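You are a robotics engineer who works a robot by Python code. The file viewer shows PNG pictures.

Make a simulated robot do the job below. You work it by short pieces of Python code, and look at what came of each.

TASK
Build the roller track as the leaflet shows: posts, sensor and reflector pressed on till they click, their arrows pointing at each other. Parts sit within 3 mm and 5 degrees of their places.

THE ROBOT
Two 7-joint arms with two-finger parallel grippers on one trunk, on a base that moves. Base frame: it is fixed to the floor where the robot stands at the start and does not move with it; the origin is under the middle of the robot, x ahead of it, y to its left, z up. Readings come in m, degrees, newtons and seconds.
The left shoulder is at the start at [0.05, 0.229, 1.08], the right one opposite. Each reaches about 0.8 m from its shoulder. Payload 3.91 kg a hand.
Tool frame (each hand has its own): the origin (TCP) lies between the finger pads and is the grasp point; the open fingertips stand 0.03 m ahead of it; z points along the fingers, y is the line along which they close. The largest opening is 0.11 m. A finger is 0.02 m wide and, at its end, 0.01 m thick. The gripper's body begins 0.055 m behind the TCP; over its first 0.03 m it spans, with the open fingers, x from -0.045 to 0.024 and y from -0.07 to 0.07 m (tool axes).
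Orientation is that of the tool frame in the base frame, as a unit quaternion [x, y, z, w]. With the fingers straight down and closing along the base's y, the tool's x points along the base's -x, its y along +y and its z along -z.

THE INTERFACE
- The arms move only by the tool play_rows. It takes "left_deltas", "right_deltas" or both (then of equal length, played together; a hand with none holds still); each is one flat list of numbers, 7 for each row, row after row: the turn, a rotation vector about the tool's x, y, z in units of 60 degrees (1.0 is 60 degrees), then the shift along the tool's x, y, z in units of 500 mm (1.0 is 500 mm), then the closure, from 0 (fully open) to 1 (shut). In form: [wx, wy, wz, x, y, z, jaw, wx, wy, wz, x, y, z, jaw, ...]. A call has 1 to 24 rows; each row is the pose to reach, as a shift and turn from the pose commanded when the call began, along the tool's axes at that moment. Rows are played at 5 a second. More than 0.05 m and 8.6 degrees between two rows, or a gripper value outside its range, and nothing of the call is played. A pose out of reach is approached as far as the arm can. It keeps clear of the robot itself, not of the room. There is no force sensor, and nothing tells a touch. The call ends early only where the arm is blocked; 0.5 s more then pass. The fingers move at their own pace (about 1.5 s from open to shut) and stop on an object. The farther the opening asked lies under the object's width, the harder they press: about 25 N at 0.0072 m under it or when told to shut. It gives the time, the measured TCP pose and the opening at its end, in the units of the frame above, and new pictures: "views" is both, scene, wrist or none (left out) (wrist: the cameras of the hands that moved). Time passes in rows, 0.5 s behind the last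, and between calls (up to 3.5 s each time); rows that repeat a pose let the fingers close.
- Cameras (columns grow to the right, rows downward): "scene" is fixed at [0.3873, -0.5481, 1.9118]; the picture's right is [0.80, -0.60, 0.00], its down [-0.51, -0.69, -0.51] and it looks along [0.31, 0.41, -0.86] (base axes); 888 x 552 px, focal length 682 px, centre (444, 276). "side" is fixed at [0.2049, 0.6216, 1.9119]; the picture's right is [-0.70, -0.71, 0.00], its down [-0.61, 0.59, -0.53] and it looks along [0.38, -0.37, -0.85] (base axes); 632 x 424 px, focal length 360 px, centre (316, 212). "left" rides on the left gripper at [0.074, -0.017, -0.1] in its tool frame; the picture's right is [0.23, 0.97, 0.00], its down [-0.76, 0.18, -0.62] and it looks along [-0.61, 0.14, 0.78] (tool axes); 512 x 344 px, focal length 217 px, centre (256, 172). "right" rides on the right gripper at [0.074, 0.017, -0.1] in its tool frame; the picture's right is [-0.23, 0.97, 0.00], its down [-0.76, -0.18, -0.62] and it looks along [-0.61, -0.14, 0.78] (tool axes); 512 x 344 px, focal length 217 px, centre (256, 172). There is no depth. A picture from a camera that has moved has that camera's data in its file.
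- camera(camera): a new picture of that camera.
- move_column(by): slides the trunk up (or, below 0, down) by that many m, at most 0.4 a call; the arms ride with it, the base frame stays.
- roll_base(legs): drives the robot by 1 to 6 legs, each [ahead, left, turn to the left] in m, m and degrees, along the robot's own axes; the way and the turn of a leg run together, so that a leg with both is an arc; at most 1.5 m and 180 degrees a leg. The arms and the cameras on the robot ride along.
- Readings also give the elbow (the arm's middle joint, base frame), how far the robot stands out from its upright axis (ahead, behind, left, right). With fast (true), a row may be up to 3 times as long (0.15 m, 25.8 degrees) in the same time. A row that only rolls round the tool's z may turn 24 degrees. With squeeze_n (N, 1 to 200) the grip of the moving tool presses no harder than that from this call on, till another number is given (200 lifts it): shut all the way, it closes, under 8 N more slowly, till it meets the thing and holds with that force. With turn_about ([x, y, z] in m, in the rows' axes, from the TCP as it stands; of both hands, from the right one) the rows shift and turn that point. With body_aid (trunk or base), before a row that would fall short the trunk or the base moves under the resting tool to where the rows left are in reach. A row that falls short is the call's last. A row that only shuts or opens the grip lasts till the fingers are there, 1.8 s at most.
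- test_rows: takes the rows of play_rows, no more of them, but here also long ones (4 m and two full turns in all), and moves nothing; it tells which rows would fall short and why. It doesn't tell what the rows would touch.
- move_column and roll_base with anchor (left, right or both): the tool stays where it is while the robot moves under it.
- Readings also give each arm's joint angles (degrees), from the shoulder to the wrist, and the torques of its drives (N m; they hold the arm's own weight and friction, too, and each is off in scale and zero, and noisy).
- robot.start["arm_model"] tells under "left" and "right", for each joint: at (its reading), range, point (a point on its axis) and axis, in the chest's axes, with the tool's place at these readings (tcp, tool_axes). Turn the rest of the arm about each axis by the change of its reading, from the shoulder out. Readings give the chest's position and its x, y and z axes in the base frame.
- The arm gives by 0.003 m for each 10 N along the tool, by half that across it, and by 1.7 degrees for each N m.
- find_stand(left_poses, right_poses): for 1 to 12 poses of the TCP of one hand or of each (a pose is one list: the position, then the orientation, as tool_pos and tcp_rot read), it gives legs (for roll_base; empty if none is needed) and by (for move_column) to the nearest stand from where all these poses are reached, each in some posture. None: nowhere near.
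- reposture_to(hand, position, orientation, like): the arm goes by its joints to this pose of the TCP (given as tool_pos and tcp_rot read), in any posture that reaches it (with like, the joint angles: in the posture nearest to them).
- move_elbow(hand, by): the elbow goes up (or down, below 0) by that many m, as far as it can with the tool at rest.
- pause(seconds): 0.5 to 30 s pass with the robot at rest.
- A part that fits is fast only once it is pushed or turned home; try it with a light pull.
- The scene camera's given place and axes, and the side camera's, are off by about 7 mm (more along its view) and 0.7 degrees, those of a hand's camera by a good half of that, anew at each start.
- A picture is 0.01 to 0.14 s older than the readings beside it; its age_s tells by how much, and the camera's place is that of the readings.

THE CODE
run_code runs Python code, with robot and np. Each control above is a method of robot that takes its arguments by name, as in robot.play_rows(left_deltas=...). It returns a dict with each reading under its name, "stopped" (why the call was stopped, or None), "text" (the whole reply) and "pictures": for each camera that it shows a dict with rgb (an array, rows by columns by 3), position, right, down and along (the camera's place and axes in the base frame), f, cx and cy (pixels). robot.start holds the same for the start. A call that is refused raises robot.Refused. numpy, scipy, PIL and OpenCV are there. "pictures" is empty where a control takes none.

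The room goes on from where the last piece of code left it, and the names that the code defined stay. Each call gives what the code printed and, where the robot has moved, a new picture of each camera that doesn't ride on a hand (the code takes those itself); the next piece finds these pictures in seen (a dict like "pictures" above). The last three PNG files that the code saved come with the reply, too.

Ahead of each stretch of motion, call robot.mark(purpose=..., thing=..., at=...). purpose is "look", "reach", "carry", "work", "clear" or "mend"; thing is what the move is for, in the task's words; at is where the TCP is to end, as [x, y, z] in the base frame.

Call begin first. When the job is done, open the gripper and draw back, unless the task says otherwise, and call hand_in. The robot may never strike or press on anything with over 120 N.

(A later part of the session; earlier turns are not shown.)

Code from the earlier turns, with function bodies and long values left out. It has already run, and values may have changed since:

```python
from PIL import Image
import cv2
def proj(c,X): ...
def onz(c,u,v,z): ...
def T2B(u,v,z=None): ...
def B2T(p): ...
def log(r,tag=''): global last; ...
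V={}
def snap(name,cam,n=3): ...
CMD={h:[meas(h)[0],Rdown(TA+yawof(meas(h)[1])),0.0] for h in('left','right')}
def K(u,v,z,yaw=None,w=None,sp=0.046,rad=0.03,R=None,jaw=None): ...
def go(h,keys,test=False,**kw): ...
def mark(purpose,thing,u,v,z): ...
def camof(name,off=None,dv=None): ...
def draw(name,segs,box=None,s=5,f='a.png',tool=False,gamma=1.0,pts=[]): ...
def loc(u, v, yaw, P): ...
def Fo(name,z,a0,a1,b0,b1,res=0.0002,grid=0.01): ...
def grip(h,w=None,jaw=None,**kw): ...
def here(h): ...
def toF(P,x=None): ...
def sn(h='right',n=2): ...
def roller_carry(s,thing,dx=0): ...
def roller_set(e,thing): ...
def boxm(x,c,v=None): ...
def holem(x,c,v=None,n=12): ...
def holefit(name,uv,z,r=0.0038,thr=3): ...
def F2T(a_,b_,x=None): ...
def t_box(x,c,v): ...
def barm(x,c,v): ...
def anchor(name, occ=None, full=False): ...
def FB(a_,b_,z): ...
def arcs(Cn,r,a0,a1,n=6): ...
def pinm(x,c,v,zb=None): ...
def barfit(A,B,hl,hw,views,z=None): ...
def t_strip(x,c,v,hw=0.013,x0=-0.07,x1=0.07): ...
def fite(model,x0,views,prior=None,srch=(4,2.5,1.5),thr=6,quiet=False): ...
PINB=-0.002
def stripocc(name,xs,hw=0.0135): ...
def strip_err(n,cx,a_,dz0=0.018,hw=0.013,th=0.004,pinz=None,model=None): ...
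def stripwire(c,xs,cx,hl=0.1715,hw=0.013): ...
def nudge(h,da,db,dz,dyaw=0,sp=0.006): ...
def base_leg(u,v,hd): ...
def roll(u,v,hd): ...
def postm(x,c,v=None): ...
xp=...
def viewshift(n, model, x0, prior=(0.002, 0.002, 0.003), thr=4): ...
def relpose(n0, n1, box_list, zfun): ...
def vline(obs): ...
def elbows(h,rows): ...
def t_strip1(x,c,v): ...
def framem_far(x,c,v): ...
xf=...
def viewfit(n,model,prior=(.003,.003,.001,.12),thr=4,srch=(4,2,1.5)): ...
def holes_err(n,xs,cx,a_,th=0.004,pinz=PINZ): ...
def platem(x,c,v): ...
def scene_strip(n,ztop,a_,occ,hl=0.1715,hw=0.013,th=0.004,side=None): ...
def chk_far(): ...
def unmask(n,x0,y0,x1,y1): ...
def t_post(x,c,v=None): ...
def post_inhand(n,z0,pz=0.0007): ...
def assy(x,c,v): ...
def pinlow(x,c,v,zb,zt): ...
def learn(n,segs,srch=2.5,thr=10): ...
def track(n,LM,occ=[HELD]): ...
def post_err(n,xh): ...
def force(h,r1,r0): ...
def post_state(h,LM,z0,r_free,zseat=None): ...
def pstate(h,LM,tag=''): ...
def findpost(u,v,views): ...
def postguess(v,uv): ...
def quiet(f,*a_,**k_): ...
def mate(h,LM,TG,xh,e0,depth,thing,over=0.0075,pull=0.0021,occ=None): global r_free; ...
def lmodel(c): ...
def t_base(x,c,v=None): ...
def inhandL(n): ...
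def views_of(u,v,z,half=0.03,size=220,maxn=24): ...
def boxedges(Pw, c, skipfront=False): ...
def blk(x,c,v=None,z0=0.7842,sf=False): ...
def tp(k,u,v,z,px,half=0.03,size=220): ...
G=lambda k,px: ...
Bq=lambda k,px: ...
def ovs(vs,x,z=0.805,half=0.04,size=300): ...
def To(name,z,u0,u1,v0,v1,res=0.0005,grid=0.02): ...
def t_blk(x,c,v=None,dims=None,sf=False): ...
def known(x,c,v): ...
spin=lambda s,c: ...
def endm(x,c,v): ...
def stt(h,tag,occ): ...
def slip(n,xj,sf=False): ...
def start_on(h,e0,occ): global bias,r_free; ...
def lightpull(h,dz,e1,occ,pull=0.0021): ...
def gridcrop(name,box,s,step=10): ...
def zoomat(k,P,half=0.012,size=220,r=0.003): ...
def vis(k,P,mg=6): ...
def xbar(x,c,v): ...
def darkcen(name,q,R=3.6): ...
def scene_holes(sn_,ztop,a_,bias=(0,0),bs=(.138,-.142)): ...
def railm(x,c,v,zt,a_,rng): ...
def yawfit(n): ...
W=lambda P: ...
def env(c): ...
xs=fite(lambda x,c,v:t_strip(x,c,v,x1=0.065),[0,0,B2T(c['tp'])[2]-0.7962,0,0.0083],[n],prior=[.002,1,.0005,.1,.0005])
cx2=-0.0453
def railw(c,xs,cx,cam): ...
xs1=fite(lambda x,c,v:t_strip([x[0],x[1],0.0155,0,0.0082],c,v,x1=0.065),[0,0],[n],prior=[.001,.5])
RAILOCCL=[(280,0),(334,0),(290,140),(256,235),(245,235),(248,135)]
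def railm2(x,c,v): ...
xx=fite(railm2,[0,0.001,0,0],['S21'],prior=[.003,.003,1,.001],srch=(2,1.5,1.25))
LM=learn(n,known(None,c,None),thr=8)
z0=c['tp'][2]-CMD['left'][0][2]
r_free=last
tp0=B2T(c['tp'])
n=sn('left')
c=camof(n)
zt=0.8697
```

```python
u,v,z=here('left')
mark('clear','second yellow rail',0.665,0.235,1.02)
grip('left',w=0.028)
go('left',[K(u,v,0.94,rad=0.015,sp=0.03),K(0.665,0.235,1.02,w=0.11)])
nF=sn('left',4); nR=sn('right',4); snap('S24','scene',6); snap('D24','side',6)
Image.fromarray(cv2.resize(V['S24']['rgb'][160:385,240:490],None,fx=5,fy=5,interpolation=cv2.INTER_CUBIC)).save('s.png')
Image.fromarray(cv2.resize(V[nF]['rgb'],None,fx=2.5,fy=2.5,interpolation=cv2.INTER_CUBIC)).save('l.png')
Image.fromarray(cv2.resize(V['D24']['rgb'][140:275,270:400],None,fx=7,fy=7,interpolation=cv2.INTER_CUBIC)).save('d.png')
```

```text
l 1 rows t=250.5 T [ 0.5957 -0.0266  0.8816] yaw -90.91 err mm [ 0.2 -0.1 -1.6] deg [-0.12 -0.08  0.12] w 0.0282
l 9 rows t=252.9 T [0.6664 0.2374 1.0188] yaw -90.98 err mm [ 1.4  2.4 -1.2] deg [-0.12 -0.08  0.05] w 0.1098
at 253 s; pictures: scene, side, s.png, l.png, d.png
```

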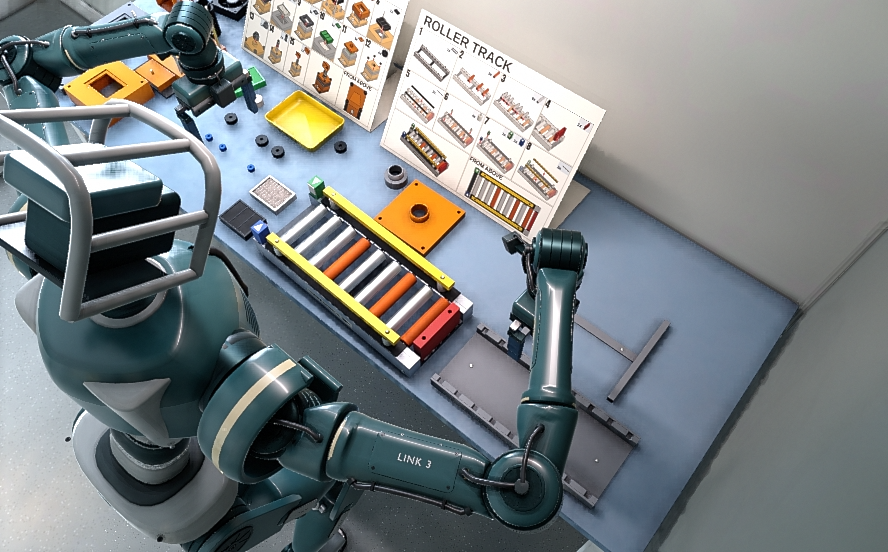

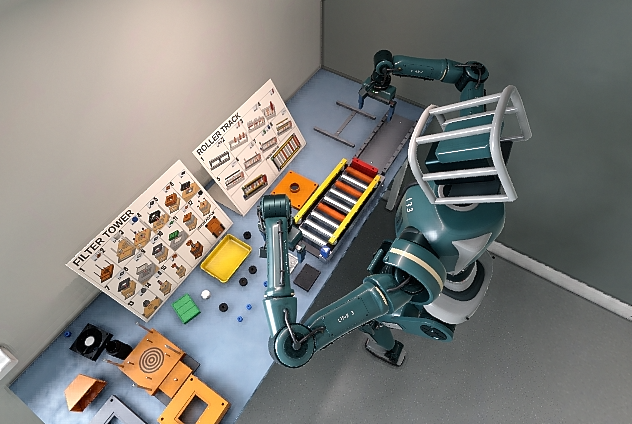

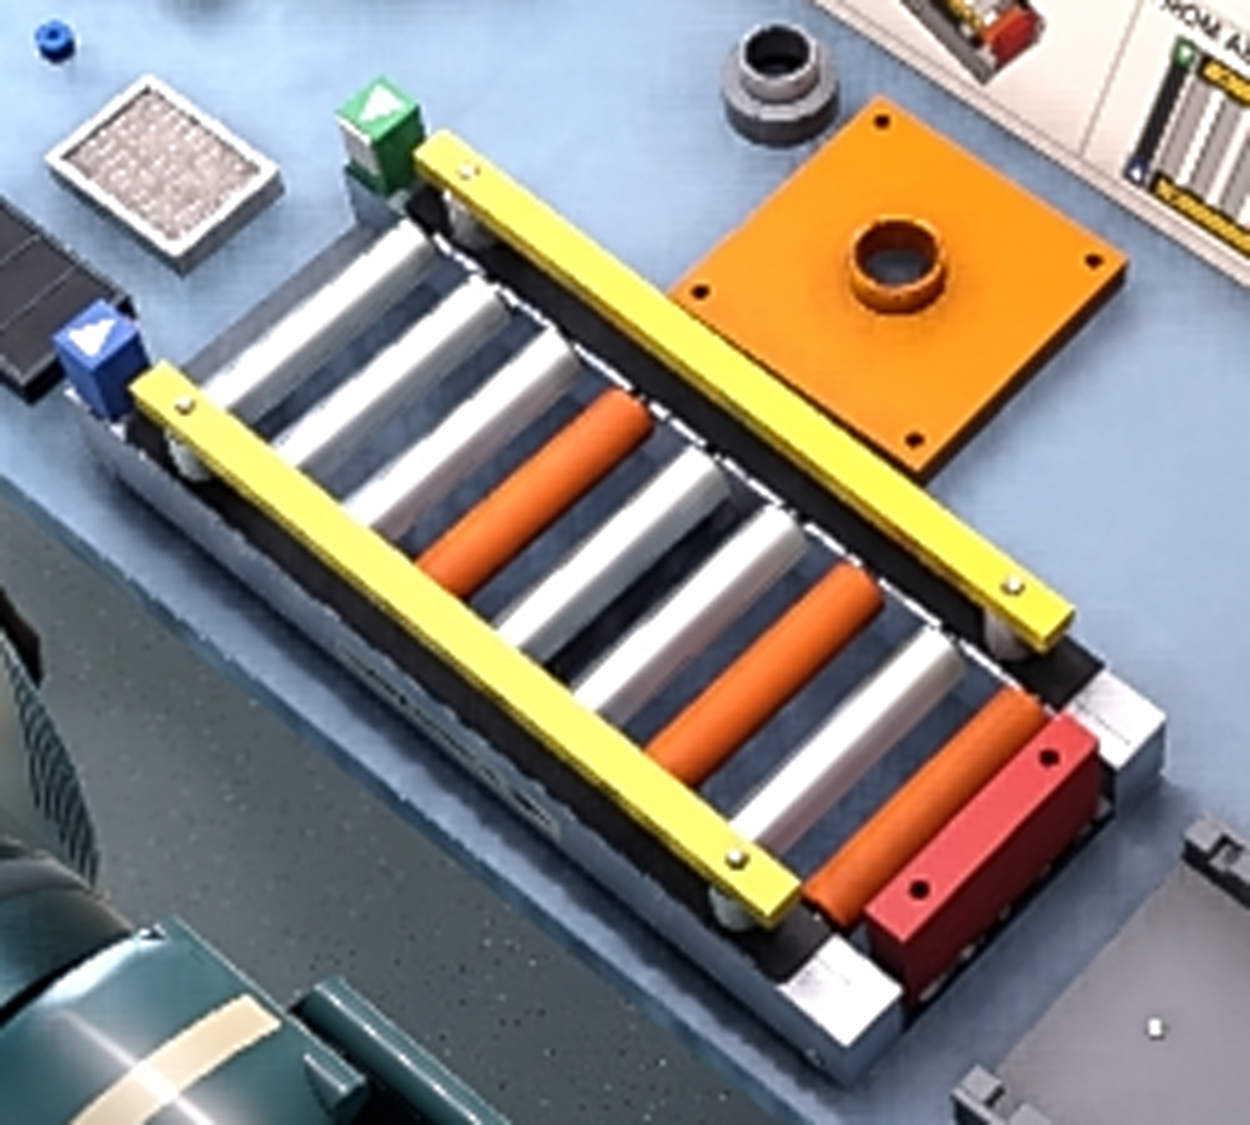

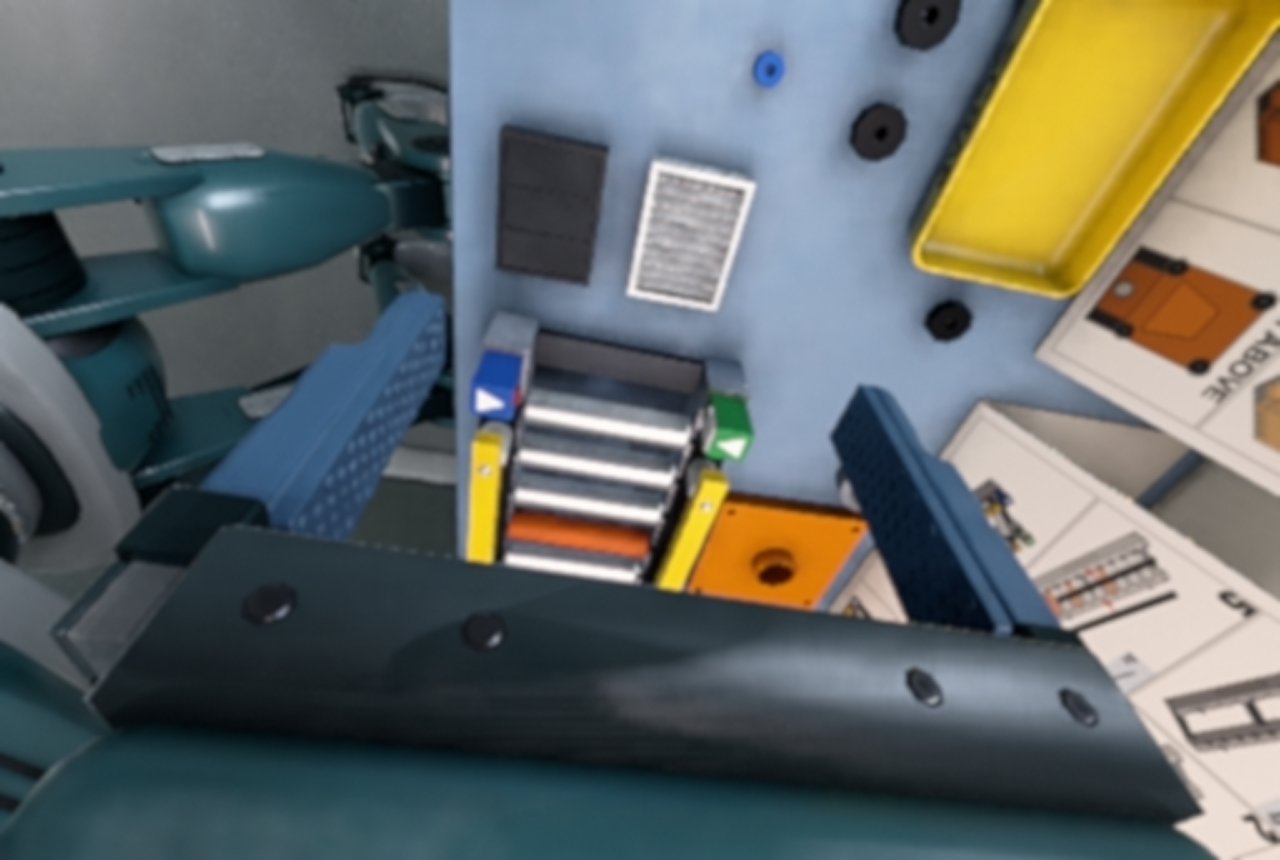

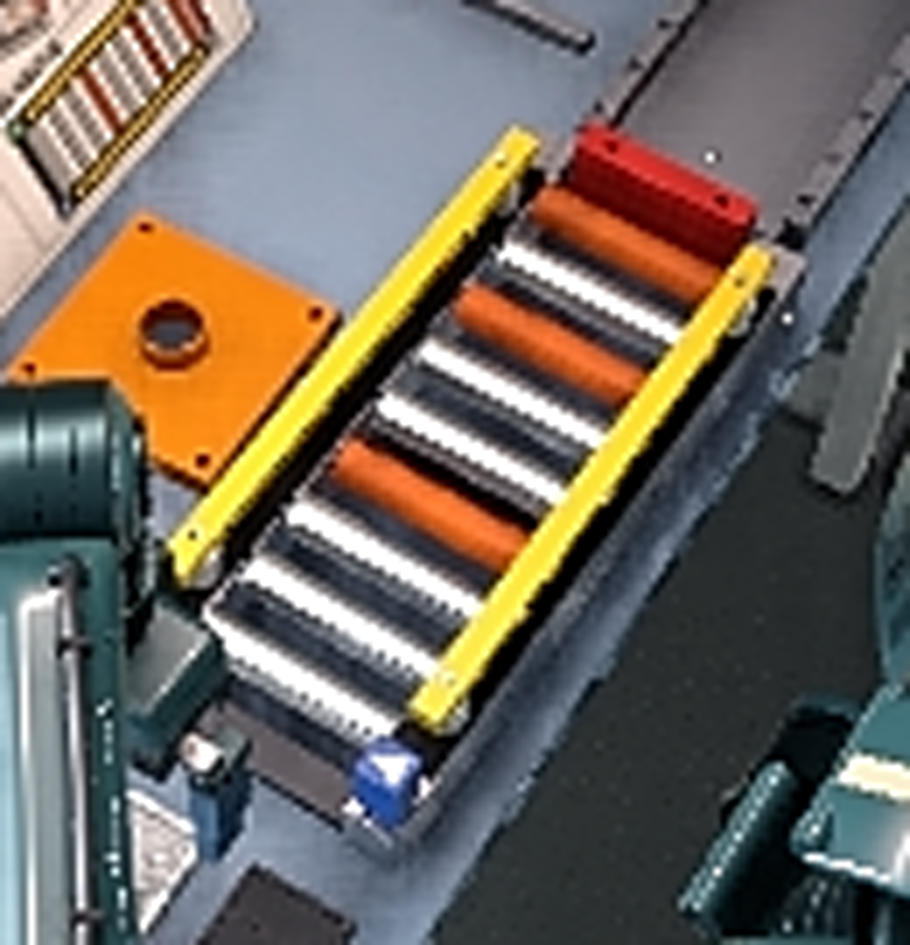

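```python
for nm,a_,yw,vs in[('sensor',-.072,xf[2],['S24','S19','D19',nF]),('reflector',.072,xf[2]+180,['S24','D19',nF])]:
    u,v=F2T(a_,.189)
    x=fite(lambda x,c,v_:blk([x[0],x[1],x[2],.0238,.0219,.038],c,z0=x[3],sf=True),[u,v,yw,xf[3]],vs,prior=[.003,.003,5,.003],srch=(2,1.5,1.25),thr=4)
    print(nm,'off mm',((toF(T2B(x[0],x[1],x[3]))-[a_,.189,xf[3]])*1000).round(1),'yaw off %.1f'%(x[2]-yw))
for a_ in(.072,-.072):
    u,v=F2T(a_,PINB)
    x=fite(lambda x,c,v_:[s for s in blk([x[0],x[1],x[2],.016,.324,.012],c,z0=x[3])],[u,v,xf[2],0.8577],['S24','D24',nF],prior=[.003,.003,1,.003],srch=(1.5,1.25),thr=8)
    print('rail',a_,((toF(T2B(x[0],x[1],x[3]))-[a_,PINB,0.8577])*1000).round(1),'yaw off %.2f'%(x[2]-xf[2]))
Image.fromarray(np.vstack([V['S0']['rgb'],V['S24']['rgb']])).save('a.png')
Image.fromarray(np.vstack([cv2.resize(V[k]['rgb'][40:,:470],None,fx=1.7,fy=1.7,interpolation=cv2.INTER_CUBIC) for k in('D0','D24')])).save('b.png')
Image.fromarray(Fo('S24',0.866,-0.11,0.11,-0.22,0.22,0.0004,0)).save('c.png')
```

```text
{'S24': (32, 0.2), 'S19': (34, 0.18), 'D19': (15, 0.44), 'L127': (19, 0.31)}
sensor off mm [ 0.5 -0.1 -0.1] yaw off -0.4
{'S24': (17, 0.15), 'D19': (10, 0.54), 'L127': (17, 0.13)}
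reflector off mm [-0.2  0.5 -0.7] yaw off 1.6
{'S24': (133, 0.12), 'D24': (99, 0.37), 'L127': (29, 0.41)}
rail 0.072 [-0.3  0.2 -1.2] yaw off -0.21
{'S24': (97, 0.31), 'D24': (106, 0.33), 'L127': (35, 0.3)}
rail -0.072 [ 0.2 -0.9 -1.8] yaw off -0.03
at 253 s; pictures: a.png, b.png, c.png
```

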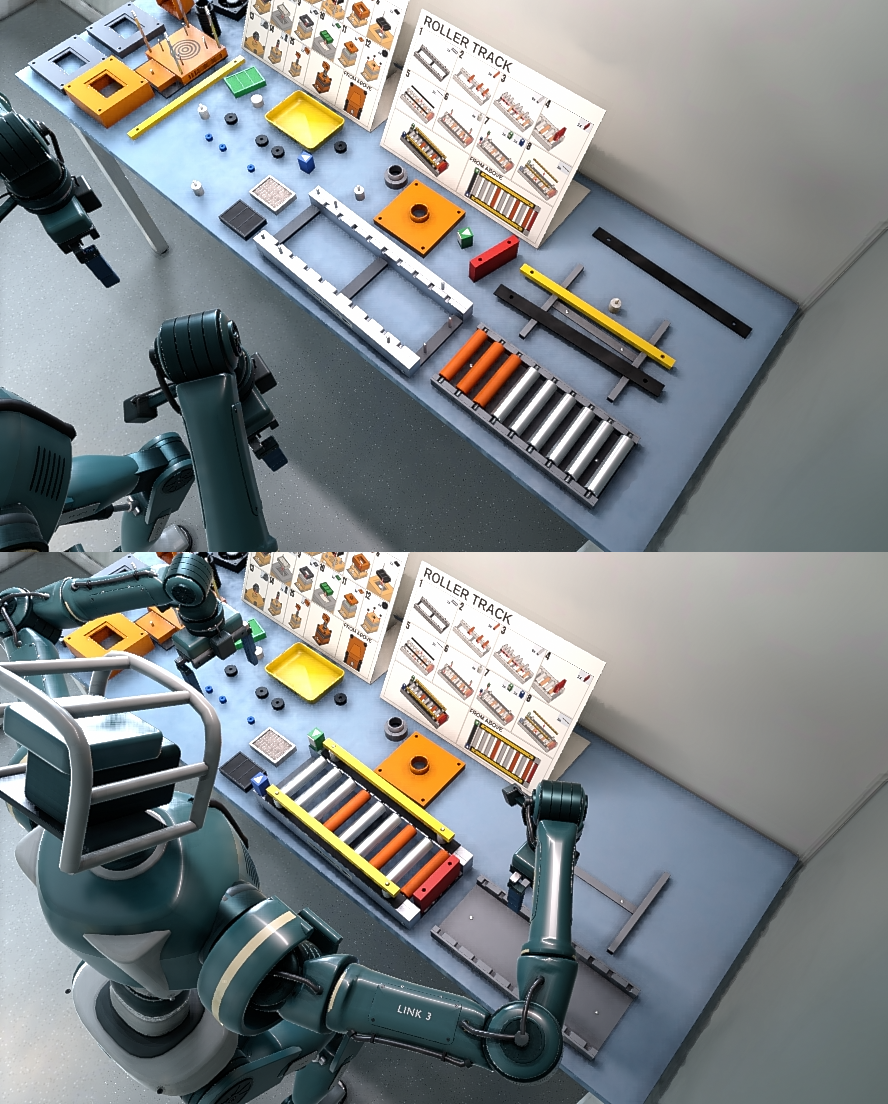

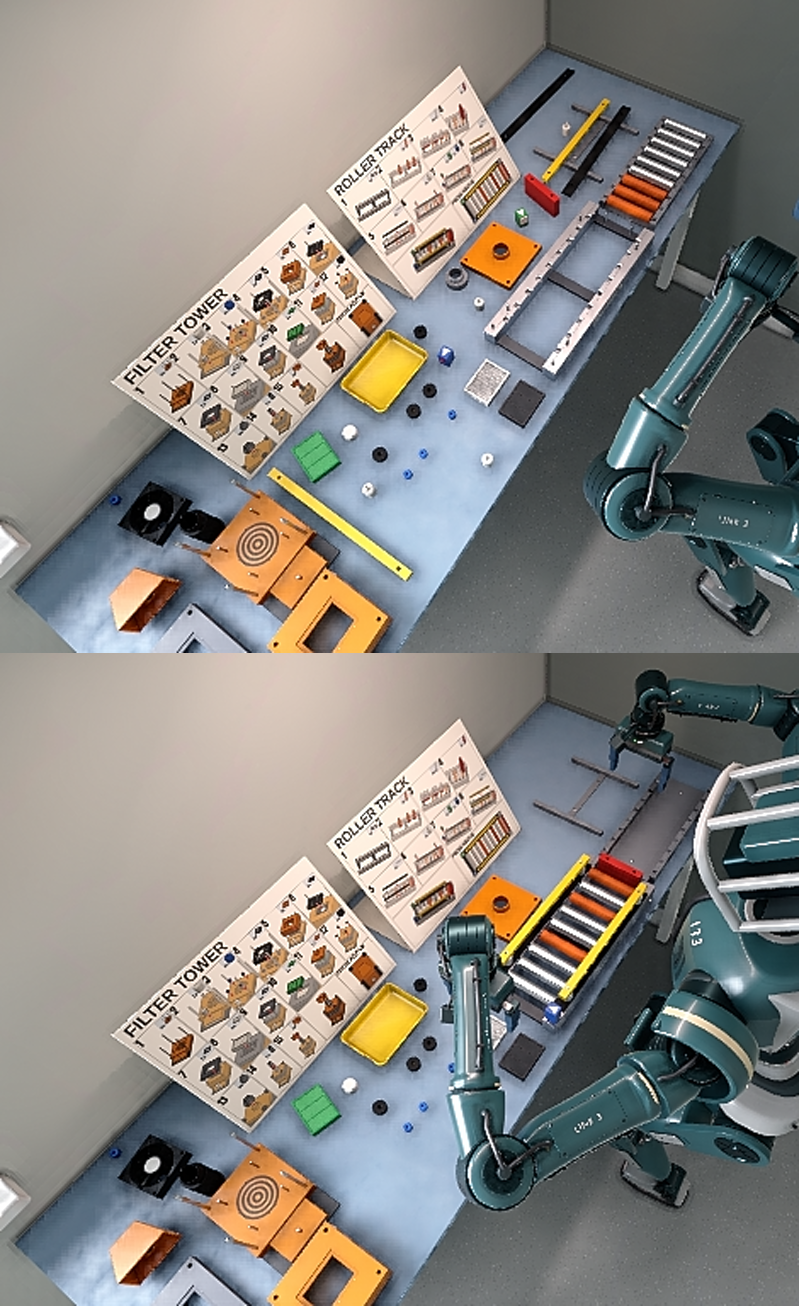

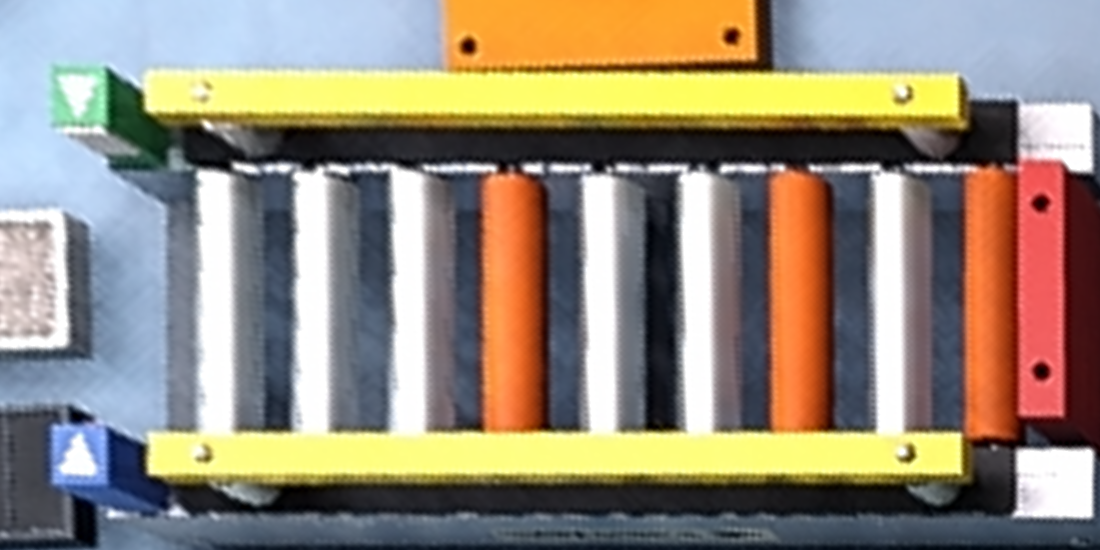

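Request:
hand_in()

```text
Handed in.
```

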